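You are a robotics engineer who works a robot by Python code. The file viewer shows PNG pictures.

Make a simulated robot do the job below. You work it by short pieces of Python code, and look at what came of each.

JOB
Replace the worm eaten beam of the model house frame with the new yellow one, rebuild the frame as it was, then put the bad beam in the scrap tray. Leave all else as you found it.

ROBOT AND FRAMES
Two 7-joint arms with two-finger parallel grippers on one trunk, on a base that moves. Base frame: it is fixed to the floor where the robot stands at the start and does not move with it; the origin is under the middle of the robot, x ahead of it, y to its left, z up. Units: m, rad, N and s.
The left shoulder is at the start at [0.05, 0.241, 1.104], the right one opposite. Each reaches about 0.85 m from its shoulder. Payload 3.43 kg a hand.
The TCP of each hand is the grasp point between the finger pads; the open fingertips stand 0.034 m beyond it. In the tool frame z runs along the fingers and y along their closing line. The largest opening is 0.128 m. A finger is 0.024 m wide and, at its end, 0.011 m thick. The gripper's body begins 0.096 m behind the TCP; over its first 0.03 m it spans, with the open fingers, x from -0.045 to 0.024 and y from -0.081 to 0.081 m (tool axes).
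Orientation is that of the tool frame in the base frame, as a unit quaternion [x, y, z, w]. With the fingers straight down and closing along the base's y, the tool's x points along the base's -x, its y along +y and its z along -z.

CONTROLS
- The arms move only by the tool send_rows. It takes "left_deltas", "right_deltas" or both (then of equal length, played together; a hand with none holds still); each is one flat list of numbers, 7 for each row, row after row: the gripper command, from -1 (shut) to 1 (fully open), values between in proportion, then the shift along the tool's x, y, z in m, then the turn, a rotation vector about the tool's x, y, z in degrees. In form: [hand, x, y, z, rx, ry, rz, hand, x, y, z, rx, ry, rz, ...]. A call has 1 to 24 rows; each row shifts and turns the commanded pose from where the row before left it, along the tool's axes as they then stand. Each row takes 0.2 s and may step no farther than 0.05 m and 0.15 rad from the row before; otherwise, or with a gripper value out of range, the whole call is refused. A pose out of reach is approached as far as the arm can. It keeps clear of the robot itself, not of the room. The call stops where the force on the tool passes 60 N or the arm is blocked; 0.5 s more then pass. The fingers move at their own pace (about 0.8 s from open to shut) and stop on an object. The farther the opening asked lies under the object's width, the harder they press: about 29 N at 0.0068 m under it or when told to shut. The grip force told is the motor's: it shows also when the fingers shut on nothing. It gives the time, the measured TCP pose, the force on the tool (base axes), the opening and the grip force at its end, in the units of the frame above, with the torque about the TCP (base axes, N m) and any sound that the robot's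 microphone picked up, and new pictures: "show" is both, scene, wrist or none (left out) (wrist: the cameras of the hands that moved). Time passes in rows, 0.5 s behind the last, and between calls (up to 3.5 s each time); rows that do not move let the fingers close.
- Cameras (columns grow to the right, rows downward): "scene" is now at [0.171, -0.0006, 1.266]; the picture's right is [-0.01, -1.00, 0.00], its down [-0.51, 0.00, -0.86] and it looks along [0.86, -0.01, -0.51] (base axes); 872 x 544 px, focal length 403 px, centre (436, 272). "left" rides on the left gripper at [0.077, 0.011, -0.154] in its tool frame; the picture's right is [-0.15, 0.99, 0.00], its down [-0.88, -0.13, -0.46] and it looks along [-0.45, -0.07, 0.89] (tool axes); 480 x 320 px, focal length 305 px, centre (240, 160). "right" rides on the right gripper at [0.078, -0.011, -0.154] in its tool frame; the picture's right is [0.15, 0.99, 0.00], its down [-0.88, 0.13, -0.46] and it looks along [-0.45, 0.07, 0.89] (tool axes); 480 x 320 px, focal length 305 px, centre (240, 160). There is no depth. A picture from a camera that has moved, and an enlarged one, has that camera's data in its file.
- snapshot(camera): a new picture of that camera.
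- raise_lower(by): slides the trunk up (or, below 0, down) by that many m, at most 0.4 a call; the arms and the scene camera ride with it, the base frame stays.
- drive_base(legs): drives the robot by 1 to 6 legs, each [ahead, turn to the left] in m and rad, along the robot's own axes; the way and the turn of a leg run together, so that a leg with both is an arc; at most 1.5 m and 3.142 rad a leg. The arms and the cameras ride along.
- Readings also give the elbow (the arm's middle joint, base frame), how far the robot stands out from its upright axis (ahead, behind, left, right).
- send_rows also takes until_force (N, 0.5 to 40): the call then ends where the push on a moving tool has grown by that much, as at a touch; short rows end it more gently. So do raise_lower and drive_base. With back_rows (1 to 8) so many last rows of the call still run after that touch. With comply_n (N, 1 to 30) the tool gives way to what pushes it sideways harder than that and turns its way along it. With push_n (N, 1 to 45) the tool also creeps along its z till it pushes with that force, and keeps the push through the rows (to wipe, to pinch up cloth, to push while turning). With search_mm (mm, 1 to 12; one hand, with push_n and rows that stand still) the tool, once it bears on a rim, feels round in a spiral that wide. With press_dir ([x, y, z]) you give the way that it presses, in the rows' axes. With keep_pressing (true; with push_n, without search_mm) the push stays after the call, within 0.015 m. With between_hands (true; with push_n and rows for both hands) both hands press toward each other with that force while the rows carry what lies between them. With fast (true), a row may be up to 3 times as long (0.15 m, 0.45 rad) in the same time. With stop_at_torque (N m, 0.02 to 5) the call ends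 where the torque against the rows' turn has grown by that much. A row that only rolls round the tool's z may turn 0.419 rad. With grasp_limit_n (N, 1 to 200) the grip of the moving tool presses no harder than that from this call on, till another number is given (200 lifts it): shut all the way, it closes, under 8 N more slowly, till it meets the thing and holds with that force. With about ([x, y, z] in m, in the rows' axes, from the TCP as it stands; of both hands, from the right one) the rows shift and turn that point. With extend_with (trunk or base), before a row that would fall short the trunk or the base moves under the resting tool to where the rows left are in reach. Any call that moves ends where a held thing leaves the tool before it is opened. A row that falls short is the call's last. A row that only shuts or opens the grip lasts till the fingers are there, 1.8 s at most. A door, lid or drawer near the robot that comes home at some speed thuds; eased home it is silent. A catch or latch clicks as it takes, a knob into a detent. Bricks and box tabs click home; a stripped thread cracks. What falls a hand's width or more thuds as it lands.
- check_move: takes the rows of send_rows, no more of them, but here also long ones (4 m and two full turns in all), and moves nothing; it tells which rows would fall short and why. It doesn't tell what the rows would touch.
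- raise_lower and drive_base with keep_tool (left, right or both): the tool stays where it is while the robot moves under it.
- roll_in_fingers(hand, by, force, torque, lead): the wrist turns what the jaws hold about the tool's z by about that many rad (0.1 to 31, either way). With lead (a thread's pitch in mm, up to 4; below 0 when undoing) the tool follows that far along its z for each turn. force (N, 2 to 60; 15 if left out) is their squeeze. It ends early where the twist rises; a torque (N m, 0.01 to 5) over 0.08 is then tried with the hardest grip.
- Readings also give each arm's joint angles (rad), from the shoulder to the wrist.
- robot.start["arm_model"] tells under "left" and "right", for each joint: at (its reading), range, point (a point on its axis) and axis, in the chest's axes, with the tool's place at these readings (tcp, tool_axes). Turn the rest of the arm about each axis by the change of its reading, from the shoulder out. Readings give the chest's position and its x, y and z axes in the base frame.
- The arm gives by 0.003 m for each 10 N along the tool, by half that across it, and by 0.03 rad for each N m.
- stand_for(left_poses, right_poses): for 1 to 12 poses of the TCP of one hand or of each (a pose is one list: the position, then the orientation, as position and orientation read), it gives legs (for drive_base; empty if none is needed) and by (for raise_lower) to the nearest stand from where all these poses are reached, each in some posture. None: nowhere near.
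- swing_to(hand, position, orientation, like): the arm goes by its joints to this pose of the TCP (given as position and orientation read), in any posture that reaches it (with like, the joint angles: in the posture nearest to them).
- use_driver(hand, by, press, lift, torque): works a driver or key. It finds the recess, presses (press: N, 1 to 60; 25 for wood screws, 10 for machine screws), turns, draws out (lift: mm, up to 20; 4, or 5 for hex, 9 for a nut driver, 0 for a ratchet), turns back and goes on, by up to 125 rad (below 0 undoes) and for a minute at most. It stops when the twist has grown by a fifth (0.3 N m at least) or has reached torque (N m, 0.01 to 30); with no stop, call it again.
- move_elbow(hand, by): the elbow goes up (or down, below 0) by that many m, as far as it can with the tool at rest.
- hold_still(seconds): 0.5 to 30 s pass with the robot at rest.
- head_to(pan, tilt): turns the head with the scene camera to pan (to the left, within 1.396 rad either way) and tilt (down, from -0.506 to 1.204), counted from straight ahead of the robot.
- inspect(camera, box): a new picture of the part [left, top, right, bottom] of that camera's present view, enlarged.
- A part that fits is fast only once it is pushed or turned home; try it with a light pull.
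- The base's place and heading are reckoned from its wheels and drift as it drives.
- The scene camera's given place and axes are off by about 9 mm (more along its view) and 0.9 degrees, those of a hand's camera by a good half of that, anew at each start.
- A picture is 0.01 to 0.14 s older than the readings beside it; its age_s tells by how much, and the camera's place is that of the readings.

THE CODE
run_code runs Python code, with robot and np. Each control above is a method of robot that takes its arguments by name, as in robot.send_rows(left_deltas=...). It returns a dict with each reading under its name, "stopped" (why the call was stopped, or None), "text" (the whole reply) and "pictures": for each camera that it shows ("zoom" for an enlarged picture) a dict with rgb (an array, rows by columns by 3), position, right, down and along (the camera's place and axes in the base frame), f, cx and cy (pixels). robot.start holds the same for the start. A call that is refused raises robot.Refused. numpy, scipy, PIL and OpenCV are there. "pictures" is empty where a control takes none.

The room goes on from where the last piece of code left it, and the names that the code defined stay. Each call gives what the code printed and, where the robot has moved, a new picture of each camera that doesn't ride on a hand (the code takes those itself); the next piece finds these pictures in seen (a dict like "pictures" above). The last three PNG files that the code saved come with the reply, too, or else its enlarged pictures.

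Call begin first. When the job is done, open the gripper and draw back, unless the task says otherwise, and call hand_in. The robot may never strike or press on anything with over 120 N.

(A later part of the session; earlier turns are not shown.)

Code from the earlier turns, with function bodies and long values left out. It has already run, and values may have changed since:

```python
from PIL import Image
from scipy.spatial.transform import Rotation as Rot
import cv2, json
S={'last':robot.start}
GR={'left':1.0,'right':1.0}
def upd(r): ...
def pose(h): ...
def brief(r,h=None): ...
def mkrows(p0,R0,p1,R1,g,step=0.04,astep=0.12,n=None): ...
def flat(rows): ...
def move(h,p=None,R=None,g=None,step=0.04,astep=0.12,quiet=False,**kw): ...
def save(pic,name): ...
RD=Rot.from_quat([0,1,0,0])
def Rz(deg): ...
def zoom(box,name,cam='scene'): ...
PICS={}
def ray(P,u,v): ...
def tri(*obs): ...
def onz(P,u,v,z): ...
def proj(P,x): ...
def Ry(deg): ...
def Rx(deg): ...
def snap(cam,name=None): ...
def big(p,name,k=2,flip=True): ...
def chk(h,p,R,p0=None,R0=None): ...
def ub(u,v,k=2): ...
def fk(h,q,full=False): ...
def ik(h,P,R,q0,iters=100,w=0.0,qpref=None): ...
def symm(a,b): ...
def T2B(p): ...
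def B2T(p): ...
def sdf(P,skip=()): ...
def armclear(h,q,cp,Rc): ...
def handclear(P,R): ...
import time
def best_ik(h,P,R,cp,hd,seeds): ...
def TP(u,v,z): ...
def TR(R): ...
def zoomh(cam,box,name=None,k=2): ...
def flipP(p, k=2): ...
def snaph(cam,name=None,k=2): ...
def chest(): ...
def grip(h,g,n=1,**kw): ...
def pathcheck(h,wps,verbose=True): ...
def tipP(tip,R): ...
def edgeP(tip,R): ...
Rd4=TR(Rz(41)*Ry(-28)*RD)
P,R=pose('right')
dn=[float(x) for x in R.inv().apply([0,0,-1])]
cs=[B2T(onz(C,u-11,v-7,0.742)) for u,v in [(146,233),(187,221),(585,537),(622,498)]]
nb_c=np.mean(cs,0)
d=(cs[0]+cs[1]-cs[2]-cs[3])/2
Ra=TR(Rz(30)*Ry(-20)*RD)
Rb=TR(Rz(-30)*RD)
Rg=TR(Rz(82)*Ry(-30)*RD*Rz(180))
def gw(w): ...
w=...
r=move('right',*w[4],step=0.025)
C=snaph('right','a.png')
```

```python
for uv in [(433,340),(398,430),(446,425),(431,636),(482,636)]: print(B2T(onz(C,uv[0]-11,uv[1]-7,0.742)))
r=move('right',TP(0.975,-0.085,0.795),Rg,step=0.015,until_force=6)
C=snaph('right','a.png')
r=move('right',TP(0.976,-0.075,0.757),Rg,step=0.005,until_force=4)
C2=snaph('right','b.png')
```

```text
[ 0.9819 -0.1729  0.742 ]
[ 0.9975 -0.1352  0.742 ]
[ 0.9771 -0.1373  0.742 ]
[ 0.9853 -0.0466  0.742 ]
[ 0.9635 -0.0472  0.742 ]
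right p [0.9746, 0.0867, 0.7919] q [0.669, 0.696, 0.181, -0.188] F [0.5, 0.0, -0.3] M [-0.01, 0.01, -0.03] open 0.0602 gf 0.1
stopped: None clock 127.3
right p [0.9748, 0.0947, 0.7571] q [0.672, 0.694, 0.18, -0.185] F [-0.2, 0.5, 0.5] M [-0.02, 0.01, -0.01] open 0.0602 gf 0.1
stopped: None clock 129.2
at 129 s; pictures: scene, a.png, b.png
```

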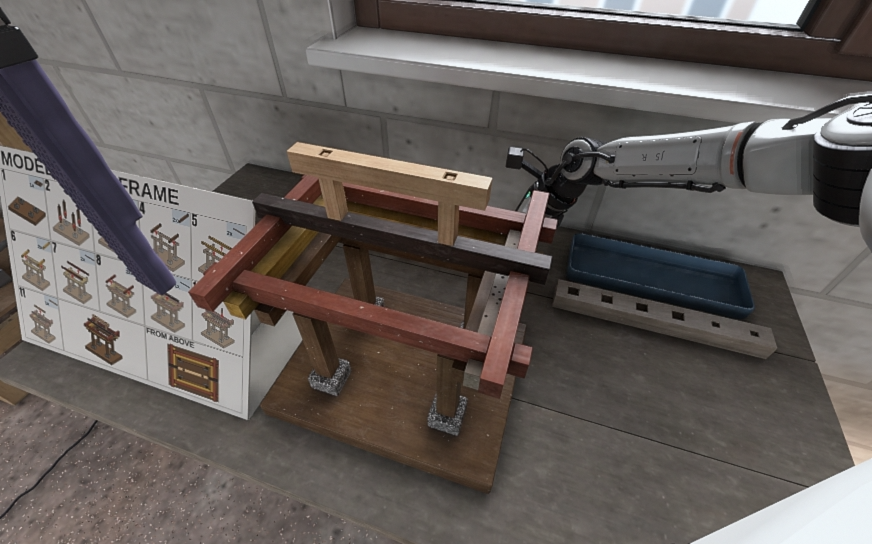

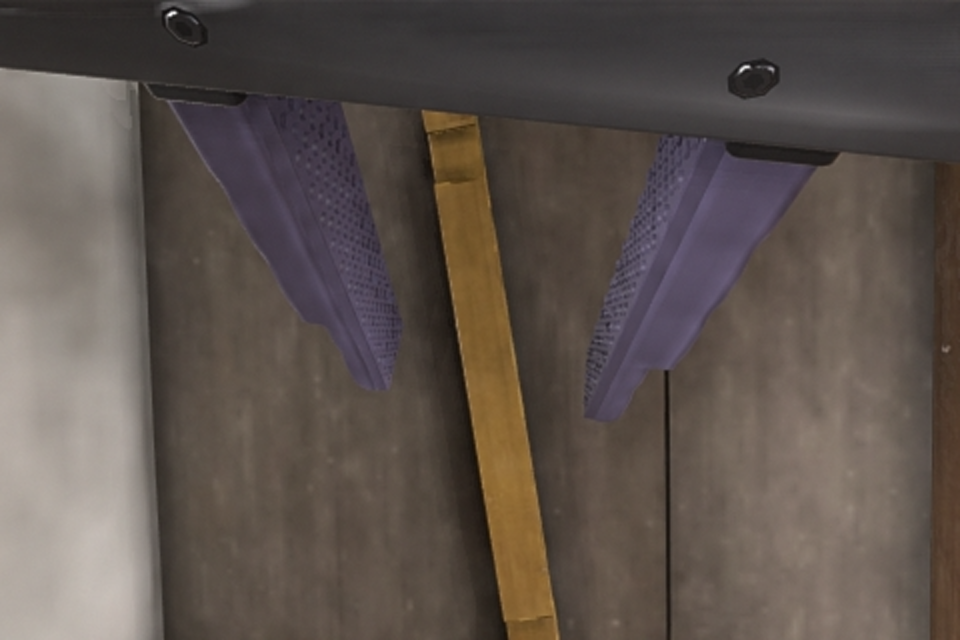

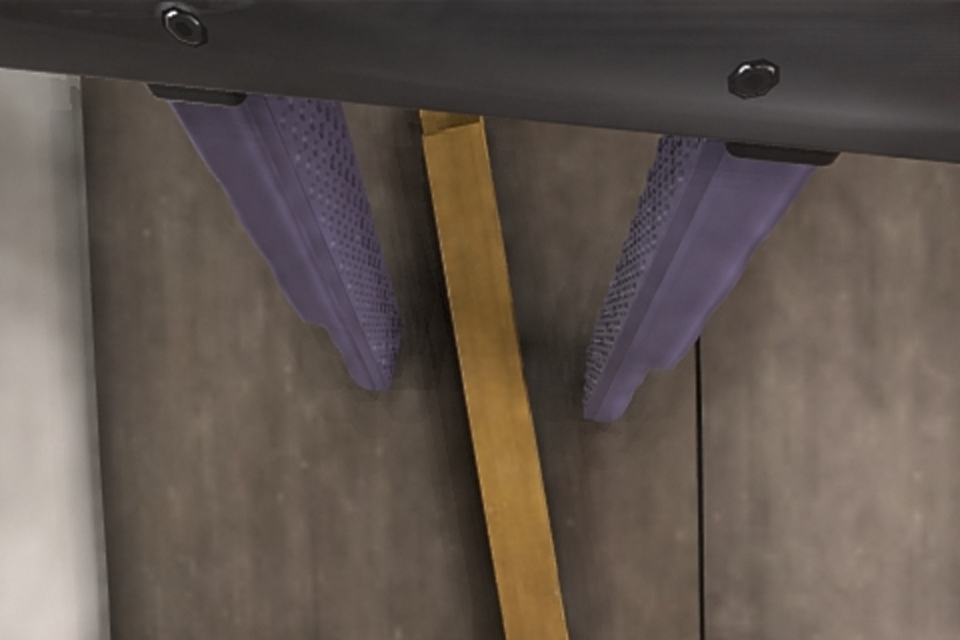

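```python
for wd in (0.045,0.035,0.027): r=grip('right',gw(wd))
r=grip('right',-1,grasp_limit_n=25); brief(r,'right')
C=snaph('right','a.png')
P,R=pose('right')
r=move('right',P+[0,0,0.05],Rg,step=0.01)
C2=snaph('right','b.png')
w=[(TP(0.95,-0.20,0.81),Rg),(TP(0.92,-0.38,0.81),Rg),(TP(0.82,-0.39,0.81),TR(Rz(90)*Ry(-30)*RD*Rz(180))),(TP(0.82,-0.39,0.757),TR(Rz(90)*Ry(-30)*RD*Rz(180)))]
pathcheck('right',w)
```

```text
right p [0.9746, 0.0947, 0.7573] q [0.671, 0.695, 0.179, -0.185] F [0.1, -0.5, 0.2] M [0.03, 0.02, 0.03] open 0.0174 gf 23.4
stopped: None clock 137.2
right p [0.9745, 0.0944, 0.8109] q [0.671, 0.695, 0.179, -0.185] F [0.3, 0.1, -0.7] M [-0.01, -0.03, 0.0] open 0.0173 gf 24.2
stopped: None clock 138.7
to [ 0.95 -0.2   0.81] arm 0.030 sill hand 0.033 sill ikerr 0.0000 [ 1.71  1.45 -2.07  1.52 -1.17  0.79 -0.74]
to [ 0.92 -0.38  0.81] arm 0.056 sill hand 0.055 sill ikerr 0.0000 [ 1.74  1.91 -2.01  1.58 -1.15  1.01 -1.11]
to [ 0.82 -0.39  0.81] arm 0.093 sill hand 0.085 sill ikerr 0.0000 [ 1.67  2.17 -1.96  1.9  -1.23  1.04 -1.16]
to [ 0.82  -0.39   0.757] arm 0.117 rack hand 0.078 rack ikerr 0.0000 [ 1.72  2.11 -2.16  1.83 -1.23  0.9  -1.24]
at 139 s; pictures: scene, a.png, b.png
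```

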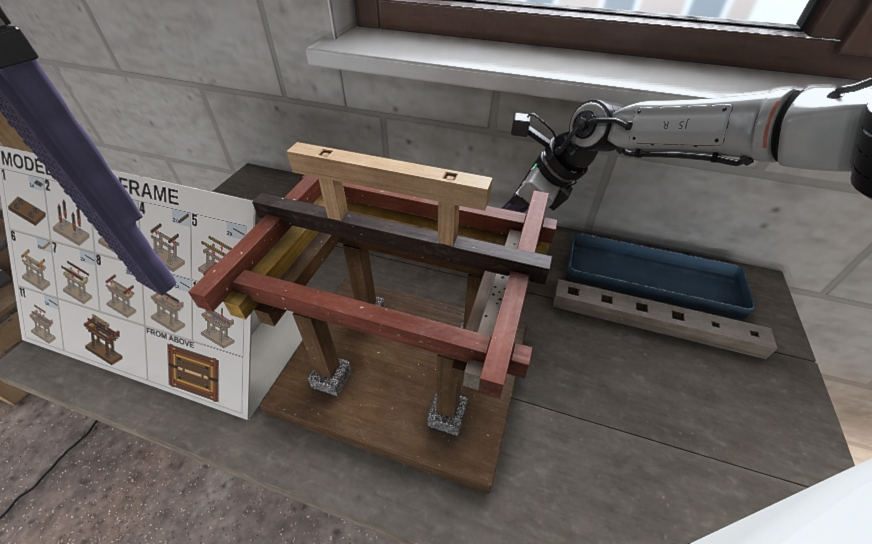

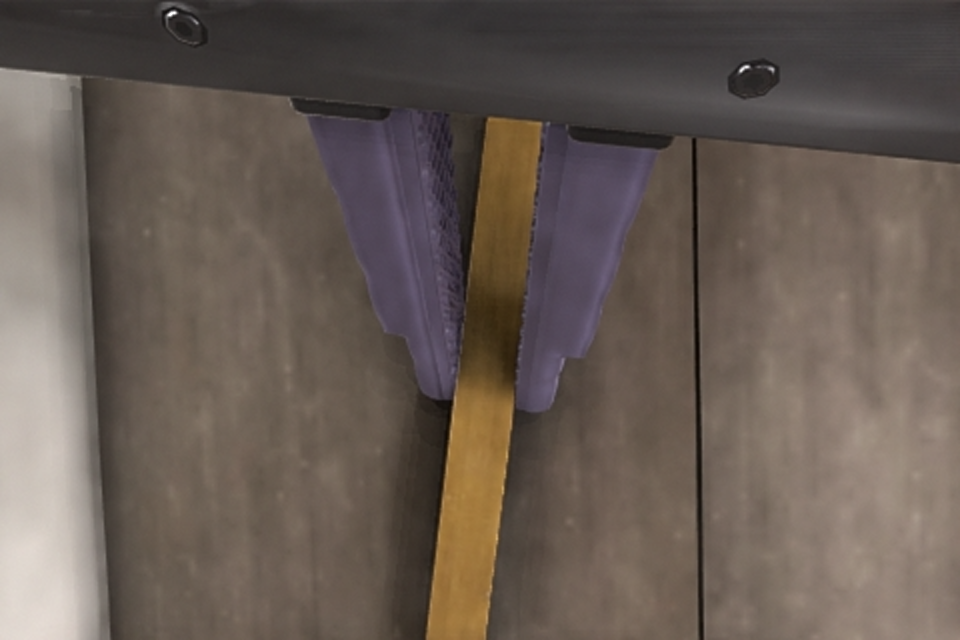

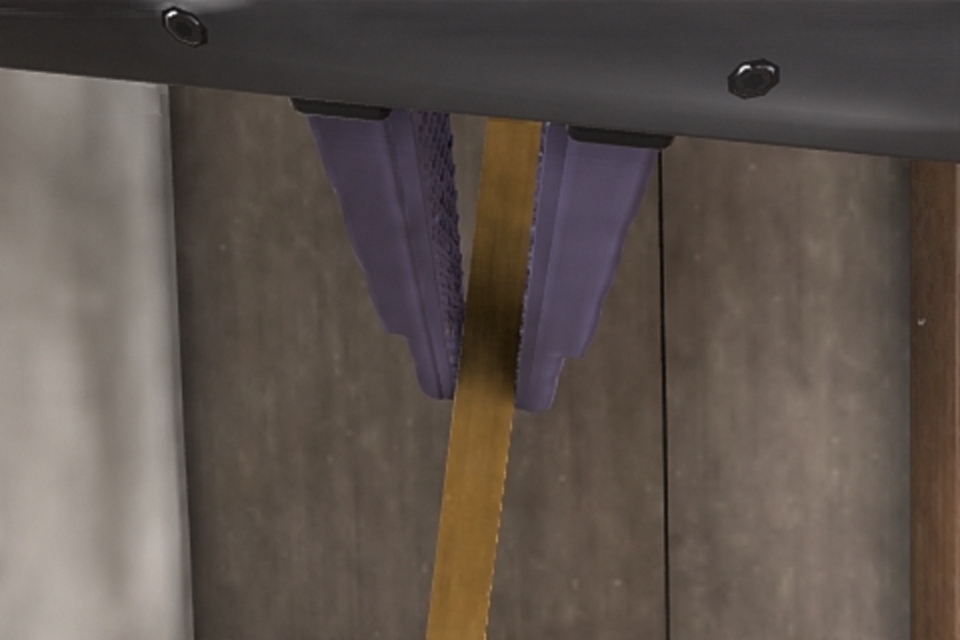

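```python
for p_,R_ in w[:3]: r=move('right',p_,R_,step=0.025,astep=0.08,quiet=True); print(r['stopped'],r['right_joint angles'])
Rp=w[2][1]
r=move('right',TP(0.82,-0.39,0.770),Rp,step=0.01)
r=move('right',TP(0.82,-0.39,0.745),Rp,step=0.002,until_force=3)
C=snaph('right','a.png')
```

```text
None [1.693, 1.456, -2.047, 1.536, -1.183, 0.789, -0.724]
None [1.763, 1.92, -2.009, 1.583, -1.166, 1.028, -1.098]
None [1.677, 2.168, -1.962, 1.895, -1.225, 1.047, -1.175]
right p [0.8754, -0.2386, 0.7694] q [0.62, 0.741, 0.169, -0.196] F [-1.1, 0.0, -0.4] M [-0.04, 0.01, 0.03] open 0.0173 gf 23.8
stopped: None clock 145.0
right p [0.8743, -0.2408, 0.7584] q [0.621, 0.74, 0.166, -0.198] F [-0.1, 0.3, -0.5] M [0.04, 0.03, -0.02] open 0.0173 gf 23.2
stopped: stopped in row 8 (right hand): the force on the tool changed by as much as was asked; the commanded pose now lies on the row's line, as far along as the tool got clock 147.1
at 147 s; pictures: scene, a.png
```

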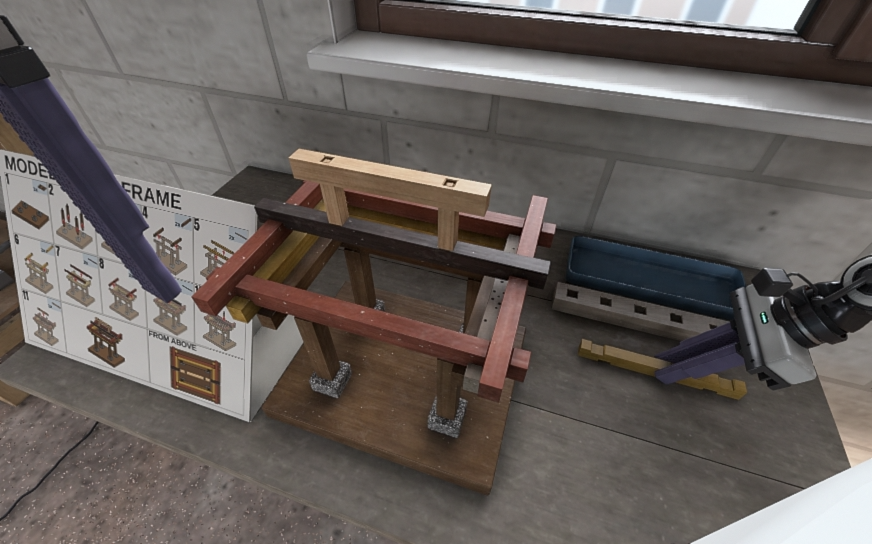

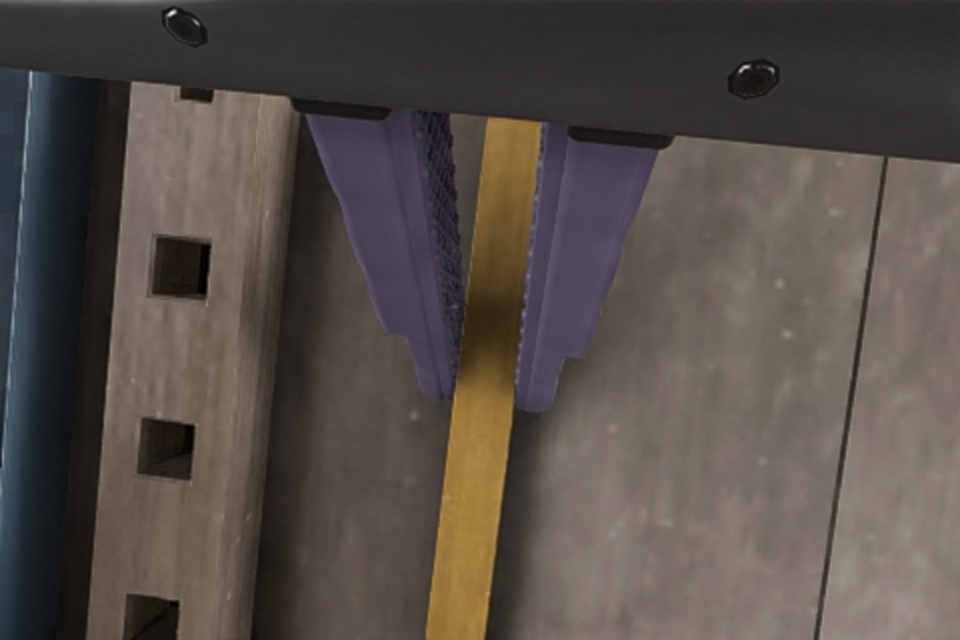

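```python
P,R=pose('right')
r=move('right',P-[0,0,0.001],R,quiet=True)
r=grip('right',gw(0.03));r=grip('right',gw(0.05))
r=move('right',P+[0,0,0.06],R,step=0.015)
C=snaph('right','a.png')
r=move('right',TP(0.72,-0.38,1.0),TR(Rz(-90)*RD)); print(r['right_joint angles'])
# stand evaluation
tasks=[('right','shortR',[0.694,-0.14,1.0],[0,-180]),('right','shortL',[0.694,0.14,1.05],[0,-180]),('right','longF',[0.595,0,1.05],[-90]),('right','longB',[0.79,0,1.05],[-90]),('right','ridge',[0.694,0,1.13],[-90]),
 ('right','stgF',[0.54,-0.39,0.75],[-90]),('right','stgB',[0.85,-0.39,0.75],[-90]),('right','stgF hi',[0.56,-0.39,1.05],[-90]),('left','blk',[0.694,0.11,1.08],[90]),('left','shortL',[0.694,0.14,1.05],[0,180])]
for cp,hd in [((0.30,-0.05,1.2),0),((0.30,-0.1,1.2),0),((0.30,-0.02,1.2),10),((0.29,-0.12,1.2),15)]:
    print(cp,hd)
    for h,n,P,yaws in tasks:
        for y in yaws:
            q7=(-2.0-np.radians(y-hd)) if h=='right' else (-2.0+np.radians(y-hd))
            res=best_ik(h,np.array(P),Rz(y)*RD,np.array(cp),hd,[[2.2,0.7,-1.8,1.5,-1.1,1.6,q7]])
            print('  ',h,n,y,[(a,b,c,d.round(2)) for a,b,c,d in res])
```

```text
right p [0.8747, -0.2429, 0.8191] q [0.621, 0.74, 0.166, -0.198] F [-0.2, 0.1, 0.0] M [-0.01, 0.05, 0.03] open 0.0503 gf 0.1
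stopped: None clock 150.6
right p [0.7763, -0.2518, 1.0007] q [0.644, 0.765, 0.002, 0.004] F [-0.2, 0.7, 0.2] M [0.01, 0.07, -0.02] open 0.0503 gf 0.0
stopped: None clock 152.3
[1.426, 2.077, -1.012, 2.384, -1.21, 1.81, -0.363]
(0.3, -0.05, 1.2) 0
   right shortR 0 [(0.032, 'ridge', 0.57, array([ 1.98,  0.49, -1.92,  1.94, -1.28,  1.31, -1.79]))]
   right shortR -180 [(0.032, 'ridge', 0.57, array([ 1.98,  0.49, -1.92,  1.94, -1.28,  1.31,  1.35]))]
   right shortL 0 []
   right shortL -180 []
   right longF -90 [(0.106, 'ridge', 0.46, array([ 2.12,  0.06, -1.75,  1.89, -1.07,  1.29,  0.13]))]
   right longB -90 [(0.103, 'ridge', 0.36, array([ 1.93, -0.04, -1.83,  1.14, -1.13,  1.48, -0.46]))]
   right ridge -90 [(0.162, 'ridge', 0.46, array([ 2.14,  0.06, -1.72,  1.46, -0.99,  1.54, -0.22]))]
   right stgF -90 [(0.144, 'table', 0.12, array([ 1.53,  1.35, -2.45,  2.24, -2.26,  0.9 , -0.43]))]
   right stgB -90 [(0.119, 'rack', 0.53, array([ 1.39,  0.64, -2.04,  1.01, -1.38,  1.  , -1.21]))]
   right stgF hi -90 [(0.229, 'ridge', 0.07, array([ 2.28,  1.59, -1.89,  2.44, -1.28,  1.83, -0.68]))]
   left blk 90 [(0.112, 'ridge', 0.49, array([ 2.13,  0.72, -1.84,  1.96, -1.15,  1.51, -0.39]))]
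   left shortL 0 [(0.082, 'ridge', 0.49, array([ 2.09,  0.81, -1.89,  2.02, -1.23,  1.48, -2.01]))]
   left shortL 180 [(0.082, 'ridge', 0.49, array([ 2.09,  0.81, -1.89,  2.02, -1.23,  1.48,  1.13]))]
(0.3, -0.1, 1.2) 0
   right shortR 0 [(0.032, 'ridge', 0.67, array([ 1.97,  0.33, -1.9 ,  1.85, -1.25,  1.3 , -1.73]))]
   right shortR -180 [(0.032, 'ridge', 0.67, array([ 1.97,  0.33, -1.9 ,  1.85, -1.25,  1.3 ,  1.41]))]
   right shortL 0 []
   right shortL -180 []
   right longF -90 [(0.106, 'ridge', 0.31, array([ 2.11, -0.1 , -1.73,  1.72, -1.05,  1.31,  0.13]))]
   right longB -90 [(0.103, 'ridge', 0.19, array([ 1.9 , -0.21, -1.83,  0.93, -1.12,  1.52, -0.49]))]
   right ridge -90 [(0.162, 'ridge', 0.3, array([ 2.13, -0.11, -1.71,  1.29, -0.99,  1.56, -0.22]))]
   right stgF -90 [(0.144, 'table', 0.15, array([ 1.47,  1.16, -2.41,  2.28, -2.32,  0.95, -0.18]))]
   right stgB -90 [(0.119, 'rack', 0.52, array([ 1.4 ,  0.56, -2.05,  1.06, -1.41,  1.  , -1.08]))]
   right stgF hi -90 [(0.229, 'ridge', 0.02, array([ 2.26,  1.41, -1.89,  2.49, -1.21,  1.71, -0.48]))]
   left blk 90 [(0.112, 'ridge', 0.45, array([ 2.14,  0.87, -1.87,  2.  , -1.18,  1.56, -0.5 ]))]
   left shortL 0 [(0.082, 'ridge', 0.47, array([ 2.1 ,  0.96, -1.91,  2.04, -1.26,  1.53, -2.13]))]
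   left shortL 180 [(0.082, 'ridge', 0.47, array([ 2.1 ,  0.96, -1.91,  2.04, -1.26,  1.53,  1.02]))]
(0.3, -0.02, 1.2) 10
   right shortR 0 [(0.032, 'ridge', 0.36, array([ 2.02,  0.84, -1.96,  2.16, -1.34,  1.38, -1.73]))]
   right shortR -180 [(0.032, 'ridge', 0.36, array([ 2.02,  0.84, -1.96,  2.16, -1.34,  1.38,  1.41]))]
   right shortL 0 [(0.082, 'ridge', 0.32, array([ 1.99, -0.08, -1.8 ,  1.36, -1.1 ,  1.42, -1.62]))]
   right shortL -180 [(0.082, 'ridge', 0.32, array([ 1.99, -0.08, -1.8 ,  1.35, -1.1 ,  1.42,  1.52]))]
   right longF -90 [(0.106, 'ridge', 0.39, array([ 2.14,  0.33, -1.78,  2.12, -1.1 ,  1.3 ,  0.27]))]
   right longB -90 [(0.103, 'ridge', 0.55, array([ 1.97,  0.32, -1.86,  1.48, -1.17,  1.46, -0.32]))]
   right ridge -90 [(0.162, 'ridge', 0.47, array([ 2.17,  0.37, -1.75,  1.73, -1.01,  1.54, -0.09]))]
   right stgF -90 [(0.144, 'table', 0.02, array([ 1.61,  1.8 , -2.55,  2.26, -2.29,  0.91, -0.67]))]
   right stgB -90 [(0.119, 'rack', 0.44, array([ 1.44,  0.97, -2.13,  1.2 , -1.38,  0.92, -1.2 ]))]
   right stgF hi -90 []
   left blk 90 [(0.112, 'ridge', 0.55, array([ 2.08,  0.39, -1.81,  1.76, -1.11,  1.46, -0.46]))]
   left shortL 0 [(0.082, 'ridge', 0.59, array([ 2.04,  0.48, -1.86,  1.82, -1.18,  1.42, -2.06]))]
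   left shortL 180 [(0.082, 'ridge', 0.59, array([ 2.04,  0.48, -1.86,  1.82, -1.18,  1.42,  1.08]))]
(0.29, -0.12, 1.2) 15
   right shortR 0 [(0.032, 'ridge', 0.49, array([ 2.  ,  0.61, -1.93,  2.03, -1.3 ,  1.33, -1.56]))]
   right shortR -180 [(0.032, 'ridge', 0.49, array([ 2.  ,  0.61, -1.93,  2.03, -1.3 ,  1.33,  1.58]))]
   right shortL 0 [(0.082, 'ridge', 0.07, array([ 1.92, -0.33, -1.81,  0.88, -1.09,  1.52, -1.72]))]
   right shortL -180 [(0.082, 'ridge', 0.07, array([ 1.92, -0.33, -1.81,  0.88, -1.09,  1.52,  1.42]))]
   right longF -90 [(0.106, 'ridge', 0.51, array([ 2.09,  0.11, -1.77,  1.84, -1.09,  1.32,  0.31]))]
   right longB -90 [(0.103, 'ridge', 0.52, array([ 1.93,  0.12, -1.85,  1.21, -1.16,  1.49, -0.29]))]
   right ridge -90 [(0.162, 'ridge', 0.45, array([ 2.12,  0.16, -1.74,  1.47, -1.02,  1.56, -0.04]))]
   right stgF -90 [(0.144, 'table', 0.02, array([ 1.45,  1.43, -2.55,  2.39, -2.54,  0.94,  0.  ]))]
   right stgB -90 [(0.119, 'rack', 0.42, array([ 1.46,  0.94, -2.14,  1.36, -1.48,  0.91, -0.9 ]))]
   right stgF hi -90 []
   left blk 90 [(0.112, 'ridge', 0.5, array([ 2.06,  0.52, -1.84,  1.69, -1.15,  1.51, -0.73]))]
   left shortL 0 [(0.082, 'ridge', 0.54, array([ 2.02,  0.59, -1.88,  1.73, -1.22,  1.47, -2.35]))]
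   left shortL 180 [(0.082, 'ridge', 0.54, array([ 2.02,  0.59, -1.88,  1.73, -1.22,  1.47,  0.8 ]))]
at 152 s; pictures: scene, a.png
```

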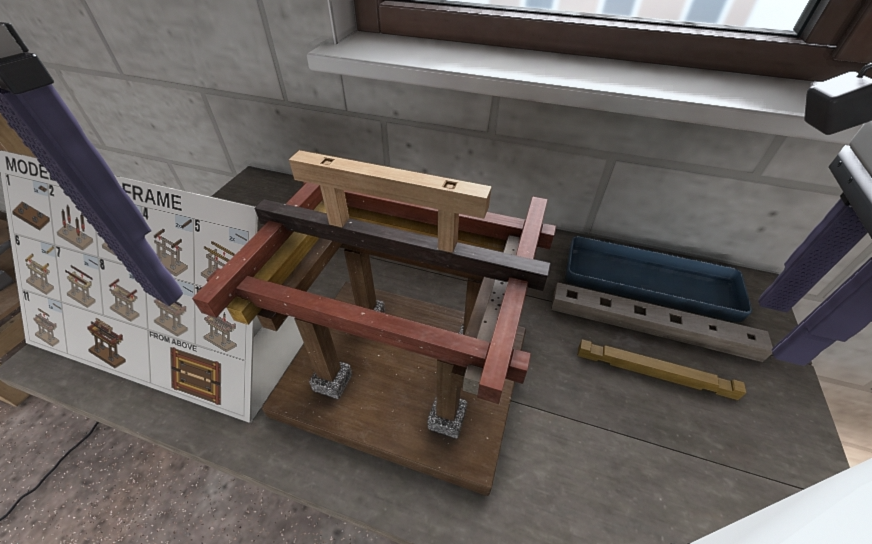

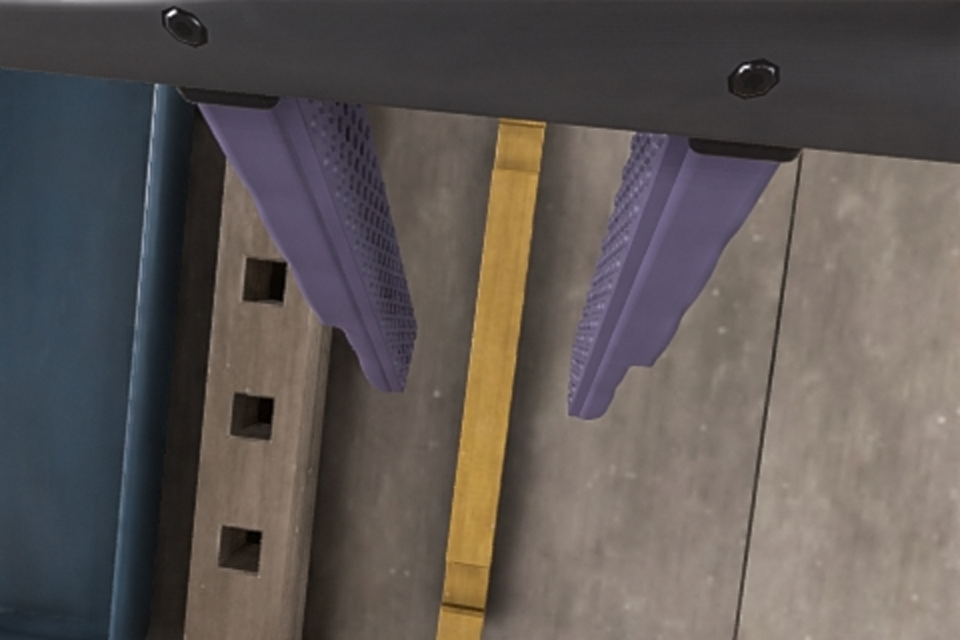

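```python
r=move('left',TP(0.30,0.12,1.13),TR(Rz(48+130)*RD),quiet=True)
r=upd(robot.raise_lower(by=0.08))
r=move('right',TP(0.72,-0.22,1.2),TR(Rz(-42)*RD)); print(r['right_joint angles'])
r=move('left',TP(0.27,0.16,1.2),TR(Rz(48+90)*RD)); print(r['left_joint angles'])
def where():
    cp,Rc=chest();return B2T(cp),Rc.as_euler('xyz',degrees=True)[2]-10
print(where())
r=upd(robot.drive_base(legs=[[-0.13,0],[0,np.radians(90-where()[1])]])); print(r['stopped'],where())
r=upd(robot.drive_base(legs=[[float(-where()[0][1]-0.005),0],[0,np.radians(3-where()[1])]])); print(r['stopped'],where())
r=upd(robot.drive_base(legs=[[float(0.285-where()[0][0]),0]])); print(r['stopped'],where())
r=upd(robot.head_to(pan=-0.15,tilt=0.9))
```

```text
right p [0.7457, -0.09, 1.1993] q [0.278, 0.961, -0.002, -0.001] F [-0.4, 0.5, 0.6] M [0.02, 0.03, -0.01] open 0.0503 gf 0.1
stopped: None clock 159.0
[-0.03, 2.162, 0.525, 2.005, -0.826, 1.693, -0.916]
left p [0.2371, 0.2058, 1.1998] q [0.961, -0.277, 0.003, 0.002] F [-0.5, 1.0, 0.4] M [0.01, 0.01, -0.03] open 0.1279 gf 0.0
stopped: None clock 160.7
[2.457, 1.093, -1.73, 2.096, -0.878, 1.892, -0.478]
(array([ 0.2662, -0.2357,  1.2053]), np.float64(47.81970902140492))
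None (array([ 0.1805, -0.3322,  1.2038]), np.float64(90.33456877368096))
None (array([ 0.1796, -0.0075,  1.2039]), np.float64(2.433720049681952))
None (array([ 0.289 , -0.004 ,  1.2044]), np.float64(2.374068839838042))
at 173 s; pictures: scene
```

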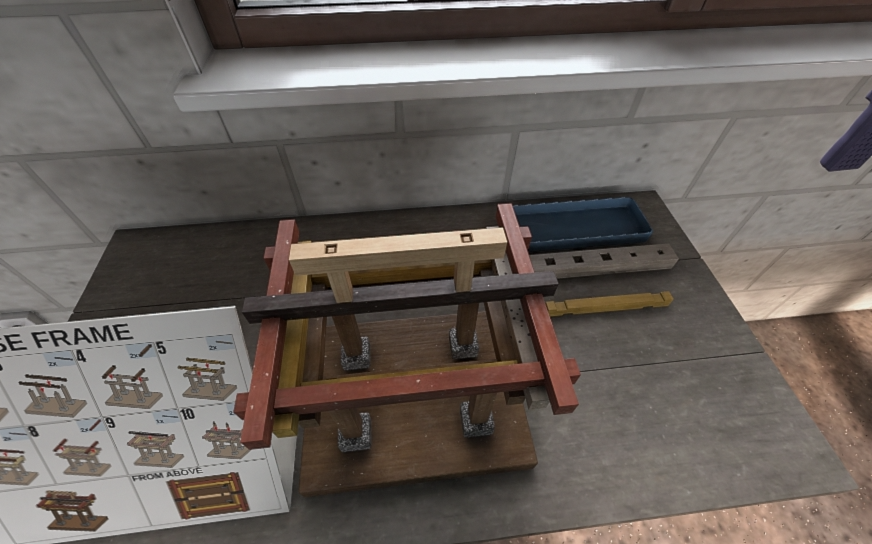

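```python
PICS['w0']=seen['scene']
PICS['w0a']=zoom([225,195,420,455],'a.png'); PICS['w0b']=zoom([410,195,595,425],'b.png')
print(B2T(pose('right')[0]),B2T(pose('left')[0]),S['last']['right_joint angles'])
def swing(h,P,R,like):
    r=upd(robot.swing_to(hand=h,position=[float(x) for x in P],orientation=[float(x) for x in R.as_quat()],like=[float(x) for x in like])); brief(r,h); print(r[h+'_joint angles']); return r
r=swing('right',TP(0.66,-0.32,1.2),TR(Rz(-90)*RD),[2.2,0.7,-1.7,1.6,-1.1,1.7,-0.6])
```

```text
[ 0.6185 -0.3148  1.1996] [0.5737 0.2715 1.1992] [-0.024, 2.157, 0.525, 2.005, -0.827, 1.696, -0.922]
right p [0.7047, -0.1998, 1.2] q [0.643, 0.766, 0.001, 0.0] F [-0.7, -0.3, -0.1] M [0.02, 0.01, 0.04] open 0.0503 gf 0.1
stopped: None clock 177.8
[2.489, 1.127, -1.911, 1.868, -1.051, 1.93, -0.759]
at 178 s; pictures: scene, a.png, b.png
```

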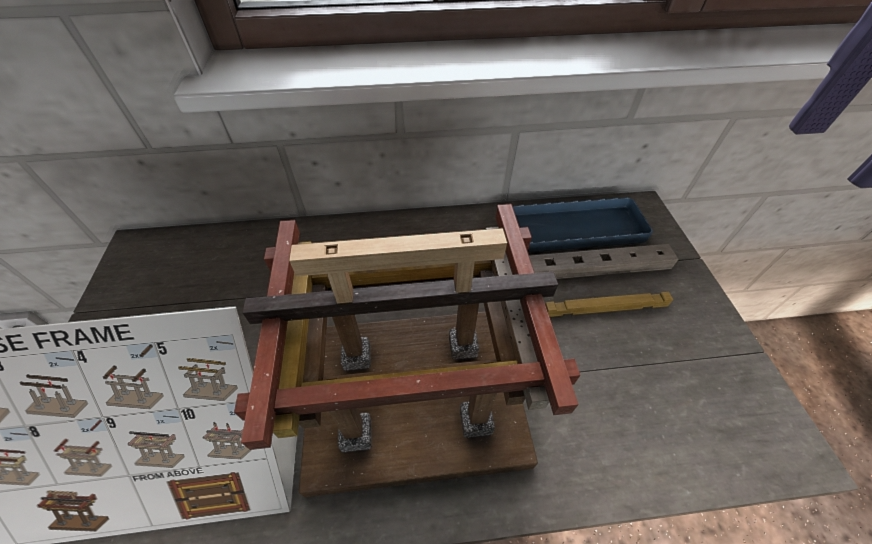

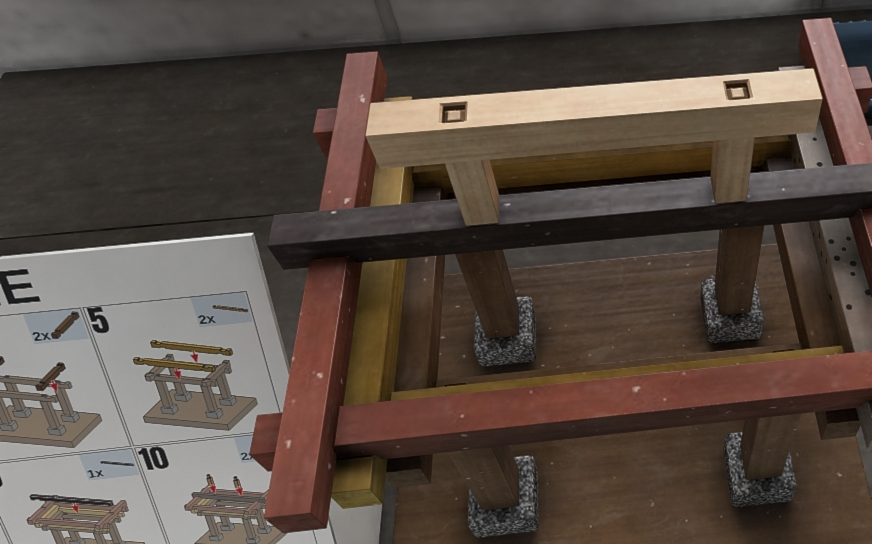

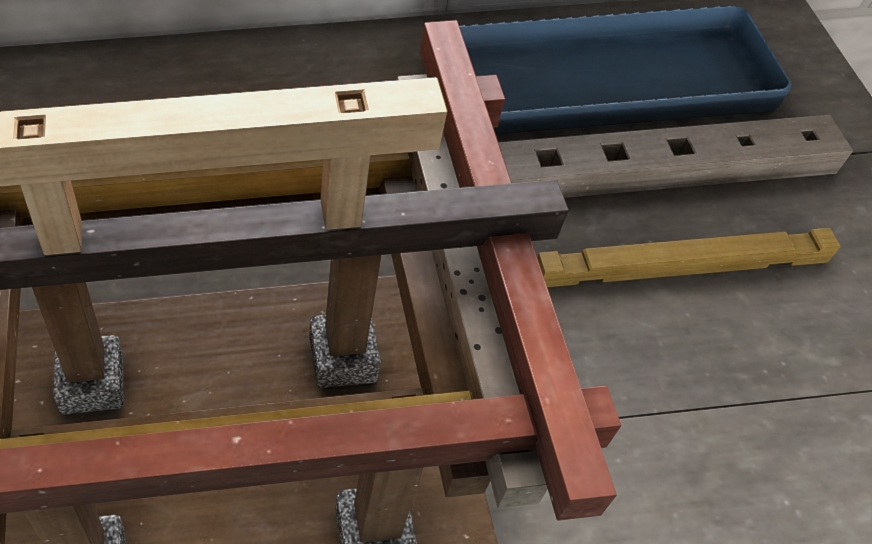

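```python
t0=time.time()
r=move('left',TP(0.50,0.36,1.2),TR(Rz(90)*RD),quiet=True)
r=grip('right',1)
def perr(h,P,R):
    p,Rr=pose(h);return B2T(p-P)*1000,np.degrees(B2T((Rr*R.inv()).as_rotvec()))
def still(t=0.5): return upd(robot.hold_still(seconds=t))
Pt,Rt=TP(0.69,0.05,1.17),TR(Rz(-90)*RD)
r=move('right',Pt,Rt,quiet=True);print(perr('right',Pt,Rt),r['chest position'])
for i in range(4): r=still(0.5);print(perr('right',Pt,Rt),r['chest position'],r['right_ft_force'])
for i in range(2):
    r=move('right',Pt,Rt,quiet=True);print('mv',perr('right',Pt,Rt));r=still(1);print(perr('right',Pt,Rt))
print(time.time()-t0)
A=snaph('right','a.png');print(time.time()-t0)
```

```text
(array([ 0.5812,  0.0421, -1.3   ]), array([-0.4561,  0.3653, -0.1834])) [0.2851, 0.0477, 1.2034]
(array([ 1.0679, -0.653 , -2.5   ]), array([-0.2492, -0.0595, -0.0219])) [0.2852, 0.0475, 1.2034] [0.2, 0.4, 0.2]
(array([ 1.0679, -0.653 , -2.5   ]), array([-0.2492, -0.0595, -0.0219])) [0.2852, 0.0476, 1.2034] [0.1, 1.1, -0.3]
(array([ 1.1664, -0.6704, -2.5   ]), array([-0.2492, -0.0595, -0.0219])) [0.2852, 0.0476, 1.2034] [0.5, 0.2, 0.3]
(array([ 1.1837, -0.5719, -2.6   ]), array([-0.2492, -0.0595, -0.0219])) [0.2852, 0.0476, 1.2034] [-0.2, -0.6, -0.7]
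mv (array([-1.0927, -1.389 ,  0.7   ]), array([ 0.337 ,  0.1332, -0.1834]))
(array([-1.0927, -1.389 ,  0.5   ]), array([ 0.337 ,  0.1332, -0.1834]))
mv (array([1.7744, 1.0502, 0.7   ]), array([-0.1474,  0.1756,  0.3889]))
(array([1.7106, 1.2645, 0.6   ]), array([-0.1474,  0.1756,  0.3889]))
6.841778039932251
7.989858865737915
at 188 s; pictures: scene, a.png
```

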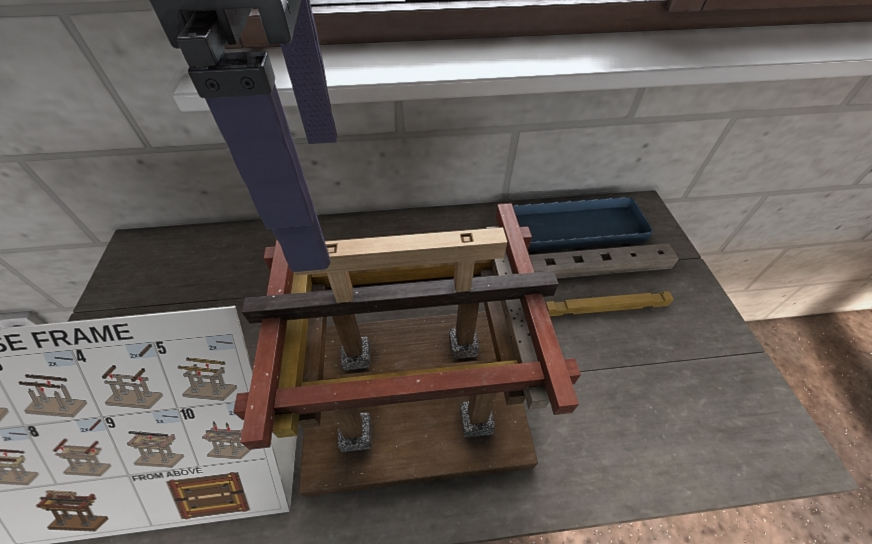

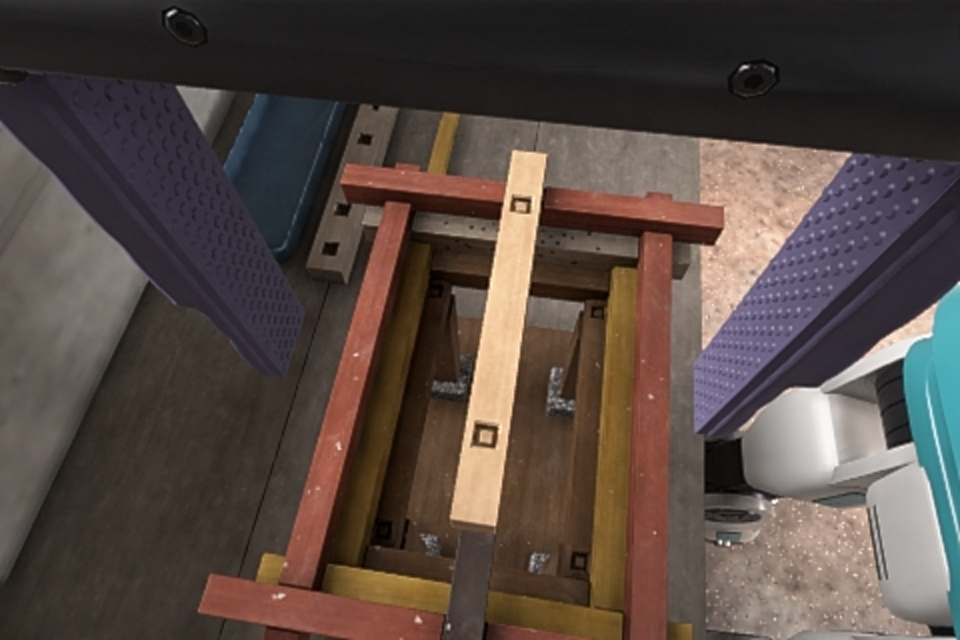

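```python
def rel(h,d,n=None,rv=(0,0,0),**kw):
    d=np.array(d,float)
    if n is None: n=max(1,int(np.ceil(np.linalg.norm(d)/0.02)))
    return upd(robot.send_rows(**{h+'_deltas':flat([[GR[h],*(d/n),*(np.array(rv)/n)]]*n)},**kw))
def gray(p): return cv2.cvtColor(p['rgb'],cv2.COLOR_RGB2GRAY).astype(np.float32)
box=[200,70,280,124]
ref=robot.inspect(camera='right',box=box)['pictures']['zoom'];print(ref['f'],ref['rgb'].shape)
for d in [(0,0,0),(0.02,0,0),(-0.02,0,0),(0,0.02,0),(0,-0.02,0),(0,0,-0.03),(0,0,-0.03),(0.001,0,0),(0,0,-0.08)]:
    rel('right',d);rel('right',-np.array(d));r=still(0.7)
    z=robot.inspect(camera='right',box=box)['pictures']['zoom']
    sh,resp=cv2.phaseCorrelate(gray(ref),gray(z),cv2.createHanningWindow((480,320),cv2.CV_32F))
    print(d,*perr('right',Pt,Rt),'img mm',np.round(np.array(sh)/z['f']*260,2),r['chest position'])
```

```text
1807.4 (320, 480, 3)
(0, 0, 0) [1.7106 1.2645 0.6   ] [-0.1474  0.1756  0.3889] img mm [-0.01 -0.04] [0.2852, 0.0476, 1.2034]
(0.02, 0, 0) [1.0677 1.0733 0.2   ] [-0.1474  0.1756  0.3889] img mm [-0.06  0.1 ] [0.2852, 0.0476, 1.2031]
(-0.02, 0, 0) [0.0077 0.2448 1.4   ] [-0.1474  0.1756  0.3889] img mm [ 1.45 -1.15] [0.2852, 0.0477, 1.2031]
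(0, 0.02, 0) [ 0.2917 -1.0238  1.4   ] [-0.221   0.2634  0.3889] img mm [ 1.04 -2.05] [0.2851, 0.0476, 1.2031]
(0, -0.02, 0) [3.1474 0.1988 0.    ] [-0.2352  0.1019  0.3889] img mm [-1.28 -0.03] [0.2852, 0.0476, 1.2036]
(0, 0, -0.03) [1.6702 0.4593 2.7   ] [-0.2352  0.1019  0.3889] img mm [-1.2  -1.55] [0.2852, 0.0476, 1.2036]
(0, 0, -0.03) [0.1349 1.5424 1.    ] [-0.2352  0.1019  0.3889] img mm [0.21 0.36] [0.2852, 0.0476, 1.2038]
(0.001, 0, 0) [-0.0447  1.6756  1.6   ] [-0.2352  0.1019  0.3889] img mm [1.16 0.59] [0.2852, 0.0476, 1.2038]
(0, 0, -0.08) [ 0.2046  0.21   -1.4   ] [-0.1474  0.1756  0.3889] img mm [1.12 0.79] [0.2847, 0.0462, 1.2048]
at 207 s; pictures: scene, 214_zoom.png, 218_zoom.png, 222_zoom.png
```

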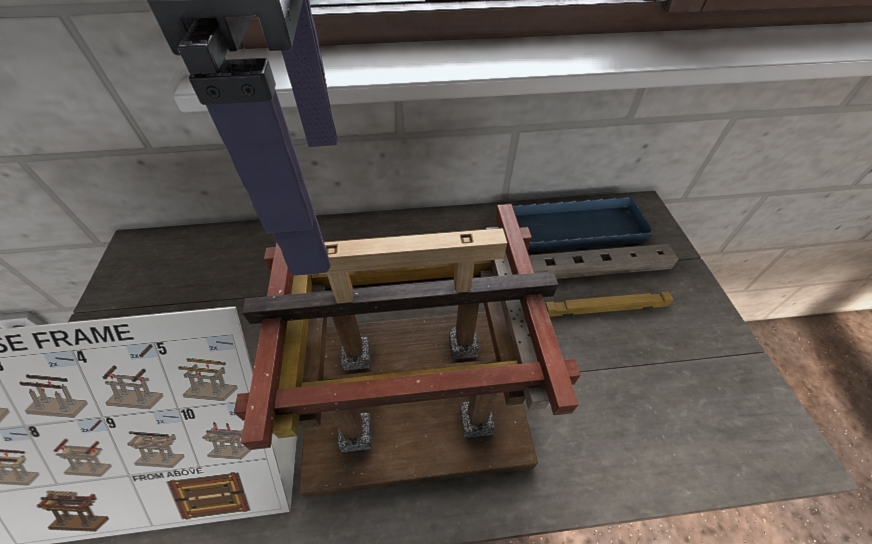

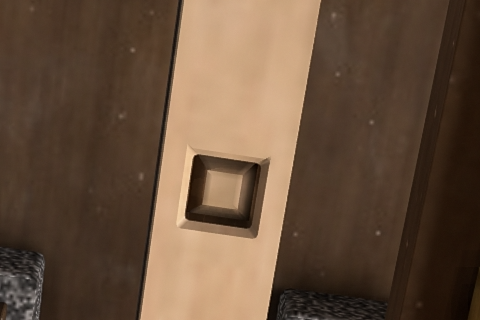

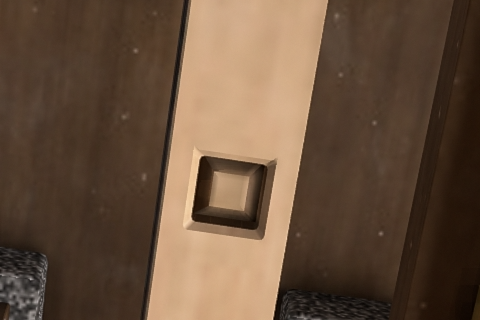

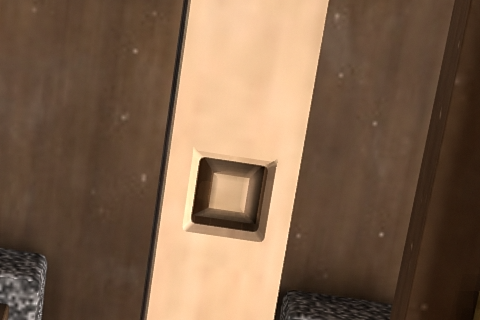

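```python
ref=robot.inspect(camera='right',box=box)['pictures']['zoom']
Pr,Rr=pose('right')
def ishift():
    z=robot.inspect(camera='right',box=box)['pictures']['zoom']
    a=gray(ref)[130:255,165:295];res=cv2.matchTemplate(gray(z),a,cv2.TM_CCOEFF_NORMED);_,m,_,l=cv2.minMaxLoc(res)
    return np.round((np.array(l)-[165,130])/z['f']*255,2)
for d in [(0,0.0005,0)]*4+[(0,-0.0005,0)]*4+[(0,0.002,0),(0,-0.002,0)]*2+[(0,0,0)]*2:
    r=rel('right',d)
    print(d,*perr('right',Pr,Rr),'img mm',ishift(),r['chest position'])
Image.fromarray(ref['rgb']).save('a.png')
```

```text
(0, 0.0005, 0) [ 0.9037 -0.0578  1.    ] [0. 0. 0.] img mm [-0.99 -0.71] [0.2847, 0.0462, 1.2048]
(0, 0.0005, 0) [1.3438 1.2862 2.3   ] [0. 0. 0.] img mm [-1.55 -0.85] [0.2847, 0.0462, 1.2048]
(0, 0.0005, 0) [1.7146 0.51   2.8   ] [ 0.074  -0.0876  0.    ] img mm [-2.54 -1.27] [0.2847, 0.0462, 1.2048]
(0, 0.0005, 0) [1.732  0.6085 2.8   ] [0. 0. 0.] img mm [-2.4  -1.27] [0.2847, 0.0462, 1.2048]
(0, -0.0005, 0) [0.6197 1.2108 4.4   ] [ 0.074  -0.0876  0.    ] img mm [-1.55 -1.13] [0.2847, 0.0462, 1.2048]
(0, -0.0005, 0) [0.6023 1.1123 4.3   ] [ 0.074  -0.0876  0.    ] img mm [-1.41 -1.27] [0.2847, 0.0462, 1.2048]
(0, -0.0005, 0) [0.7008 1.0949 4.4   ] [ 0.074  -0.0876  0.    ] img mm [-1.55 -1.27] [0.2847, 0.0462, 1.2048]
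(0, -0.0005, 0) [1.0019 1.6511 3.4   ] [0. 0. 0.] img mm [-0.56 -0.99] [0.2847, 0.0462, 1.2048]
(0, 0.002, 0) [2.2417 0.6201 3.3   ] [0. 0. 0.] img mm [-2.4  -1.41] [0.2848, 0.0462, 1.2048]
(0, -0.002, 0) [1.6625 0.2146 4.6   ] [ 0.074  -0.0876  0.    ] img mm [-0.99 -0.99] [0.2847, 0.0462, 1.2048]
(0, 0.002, 0) [2.1259 0.539  2.6   ] [0. 0. 0.] img mm [-2.26 -1.41] [0.2847, 0.0463, 1.2048]
(0, -0.002, 0) [1.7146 0.51   1.5   ] [0. 0. 0.] img mm [-1.55 -0.99] [0.2847, 0.0463, 1.2048]
(0, 0, 0) [1.7146 0.51   1.6   ] [ 0.074  -0.0876  0.    ] img mm [-1.55 -0.99] [0.2847, 0.0462, 1.2048]
(0, 0, 0) [1.6972 0.4115 1.7   ] [ 0.074  -0.0876  0.    ] img mm [-1.55 -1.13] [0.2847, 0.0462, 1.2048]
at 213 s; pictures: scene, a.png
```

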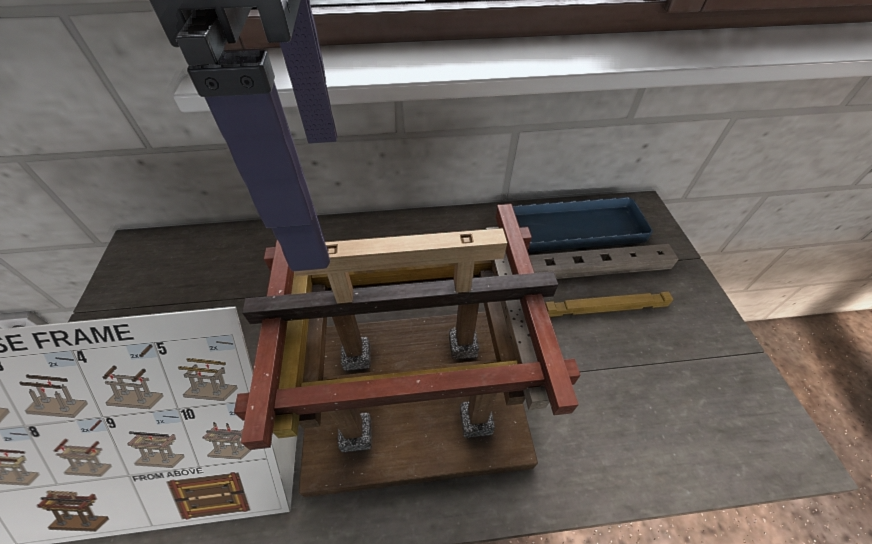

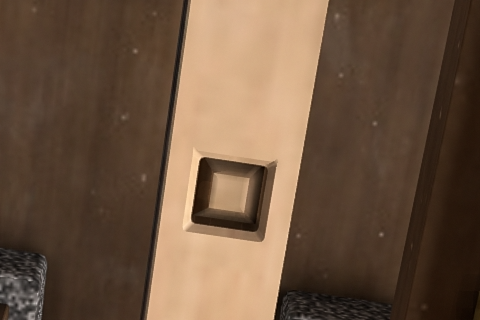

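```python
CMD={'right':(Pt+T2B([0.0012,0.0007,0.001]),Rt),'left':pose('left')}
def sync(h): CMD[h]=pose(h)
def send(h,rows,**kw):
    r=upd(robot.send_rows(**{h+'_deltas':flat(rows)},**kw))
    if r['stopped'] or 'short' in r['text'] or any(k in kw for k in('push_n','comply_n')):
        sync(h); r['synced']=True
    else:
        p,R=CMD[h]
        for row in rows: p=p+R.apply(row[1:4]);R=R*Rot.from_rotvec(np.radians(row[4:7]))
        CMD[h]=(p,R)
    return r
def move(h,p=None,R=None,g=None,step=0.04,astep=0.12,quiet=False,**kw):
    p0,R0=CMD[h]
    if p is None:p=p0
    if R is None:R=R0
    if g is not None: GR[h]=g
    rows=mkrows(p0,R0,p,R,GR[h],step,astep)
    for i in range(0,len(rows),24):
        r=send(h,rows[i:i+24],**kw)
        if r['stopped']: break
    if not quiet or r['stopped'] or 'short' in r['text']:
        e=perr(h,p,R)
        print(h,'at',B2T(pose(h)[0]),'err',e[0].round(1),e[1].round(1),'F',B2T(r[h+'_ft_force']).round(1),'M',B2T(r[h+'_moment']).round(2),'op',r[h+'_opening'],'|',r['stopped'],'SHORT' if 'short' in r['text'] else '')
    return r
def mosaic(cam,name=None,k=2):
    W,H=480,320;im=np.zeros((H*k,W*k,3),np.uint8)
    nx=k;ny=k
    for j in range(ny):
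        for i in range(nx):
            b=[W*i//k,H*j//k,W*(i+1)//k,H*(j+1)//k]
            z=robot.inspect(camera=cam,box=b)['pictures']['zoom']
            im[H*j:H*(j+1),W*i:W*(i+1)]=z['rgb']
            if i==0 and j==0: z0=z
    P=dict(z0);P['rgb']=im
    P=flipP(P,1);P['tool']=pose(cam);P['cmd']=CMD[cam];P['open']=S['last'][cam+'_opening'];P['cam']=cam
    if name: save(P,name)
    return P
def tooleq(P):
    p,R=P['tool'];return R.inv().apply(P['position']-p),R.inv().apply(np.array([P['right'],P['down'],P['along']]))
V=[]
views=[([0.69,0.08,1.17],Rz(-90)*RD),([0.68,-0.04,1.16],Rz(-90)*Ry(15)*RD),([0.64,0.0,1.17],Rz(0)*RD),([0.74,0.0,1.17],Rz(-180)*RD),([0.74,0.06,1.16],Rz(-135)*Ry(-5)*RD),([0.69,-0.09,1.16],Rz(-255)*RD),([0.64,0.04,1.15],Rz(-45)*RD)]
order=[0,1,6,2,4,3,5]
for i in order:
    p_,R_=views[i]
    if i==4: move('right',TP(0.69,0.03,1.17),TR(Rz(-70)*RD),quiet=True)
    r=move('right',TP(*p_),TR(R_));still(0.7)
    V.append(mosaic('right',f'v{i}.png'));print(r['right_joint angles'],V[-1]['f'],V[-1]['cx'],V[-1]['cy'],tooleq(V[-1])[0])
```

```text
right at [0.6903 0.0816 1.1704] err [0.3 1.6 0.4] [-0.4  0.3  0.4] F [ 0.   0.2 -0.6] M [-0.01  0.    0.03] op 0.1281 | None 
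[2.248, -0.038, -1.791, 1.285, -0.855, 1.569, -0.295] 610.0 480.0 320.0 [ 0.0771 -0.013  -0.152 ]
right at [ 0.6796 -0.0402  1.1609] err [-0.4 -0.2  0.9] [-0.   0.2  0.3] F [-0.7  0.3  1. ] M [-0.03 -0.    0.  ] op 0.1281 | None 
[2.248, 0.559, -1.785, 1.829, -0.899, 1.342, -0.328] 610.0 480.0 320.0 [ 0.0769 -0.013  -0.1534]
right at [0.6385 0.0413 1.1518] err [-1.5  1.3  1.8] [-0.1 -0.1  0.1] F [-1.1 -0.5  0.3] M [-0.   -0.01  0.03] op 0.1281 | None 
[2.211, 0.148, -1.676, 1.651, -0.942, 1.529, -0.862] 610.0 480.0 320.0 [ 0.0769 -0.013  -0.153 ]
right at [0.6395 0.001  1.1715] err [-0.5  1.   1.5] [ 0.1 -0.2  0.2] F [ 0.1  0.3 -0.8] M [-0.03 -0.    0.  ] op 0.1281 | None 
[2.122, 0.274, -1.522, 1.717, -1.016, 1.676, -1.614] 610.0 480.0 320.0 [ 0.0769 -0.0121 -0.1531]
right at [0.7381 0.0592 1.1617] err [-1.9 -0.8  1.7] [-0.5  0.1  0.1] F [ 0.4  0.  -0.7] M [-0.   -0.01 -0.02] op 0.1281 | None 
[2.234, -0.115, -1.977, 1.042, -0.749, 1.648, 0.264] 610.0 480.0 320.0 [ 0.0778 -0.0107 -0.1531]
right at [0.7387 0.0005 1.1703] err [-1.3  0.5  0.3] [-0.1 -0.2  0.3] F [-0.3  0.8 -0.8] M [-0.01 -0.01 -0.04] op 0.1281 | None 
[2.429, 0.077, -2.15, 1.349, -0.628, 1.436, 0.97] 610.0 480.0 320.0 [ 0.0772 -0.0101 -0.1534]
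right at [ 0.6896 -0.0882  1.1623] err [-0.4  1.8  2.3] [-0.1 -0.2  0.1] F [-0.  -1.2 -0.4] M [-0.03  0.01 -0.01] op 0.1281 | None 
[2.562, 0.384, -2.18, 1.759, -0.7, 1.368, 2.337] 610.0 480.0 320.0 [ 0.0783 -0.0091 -0.1535]
at 233 s; pictures: scene, v4.png, v3.png, v5.png
```

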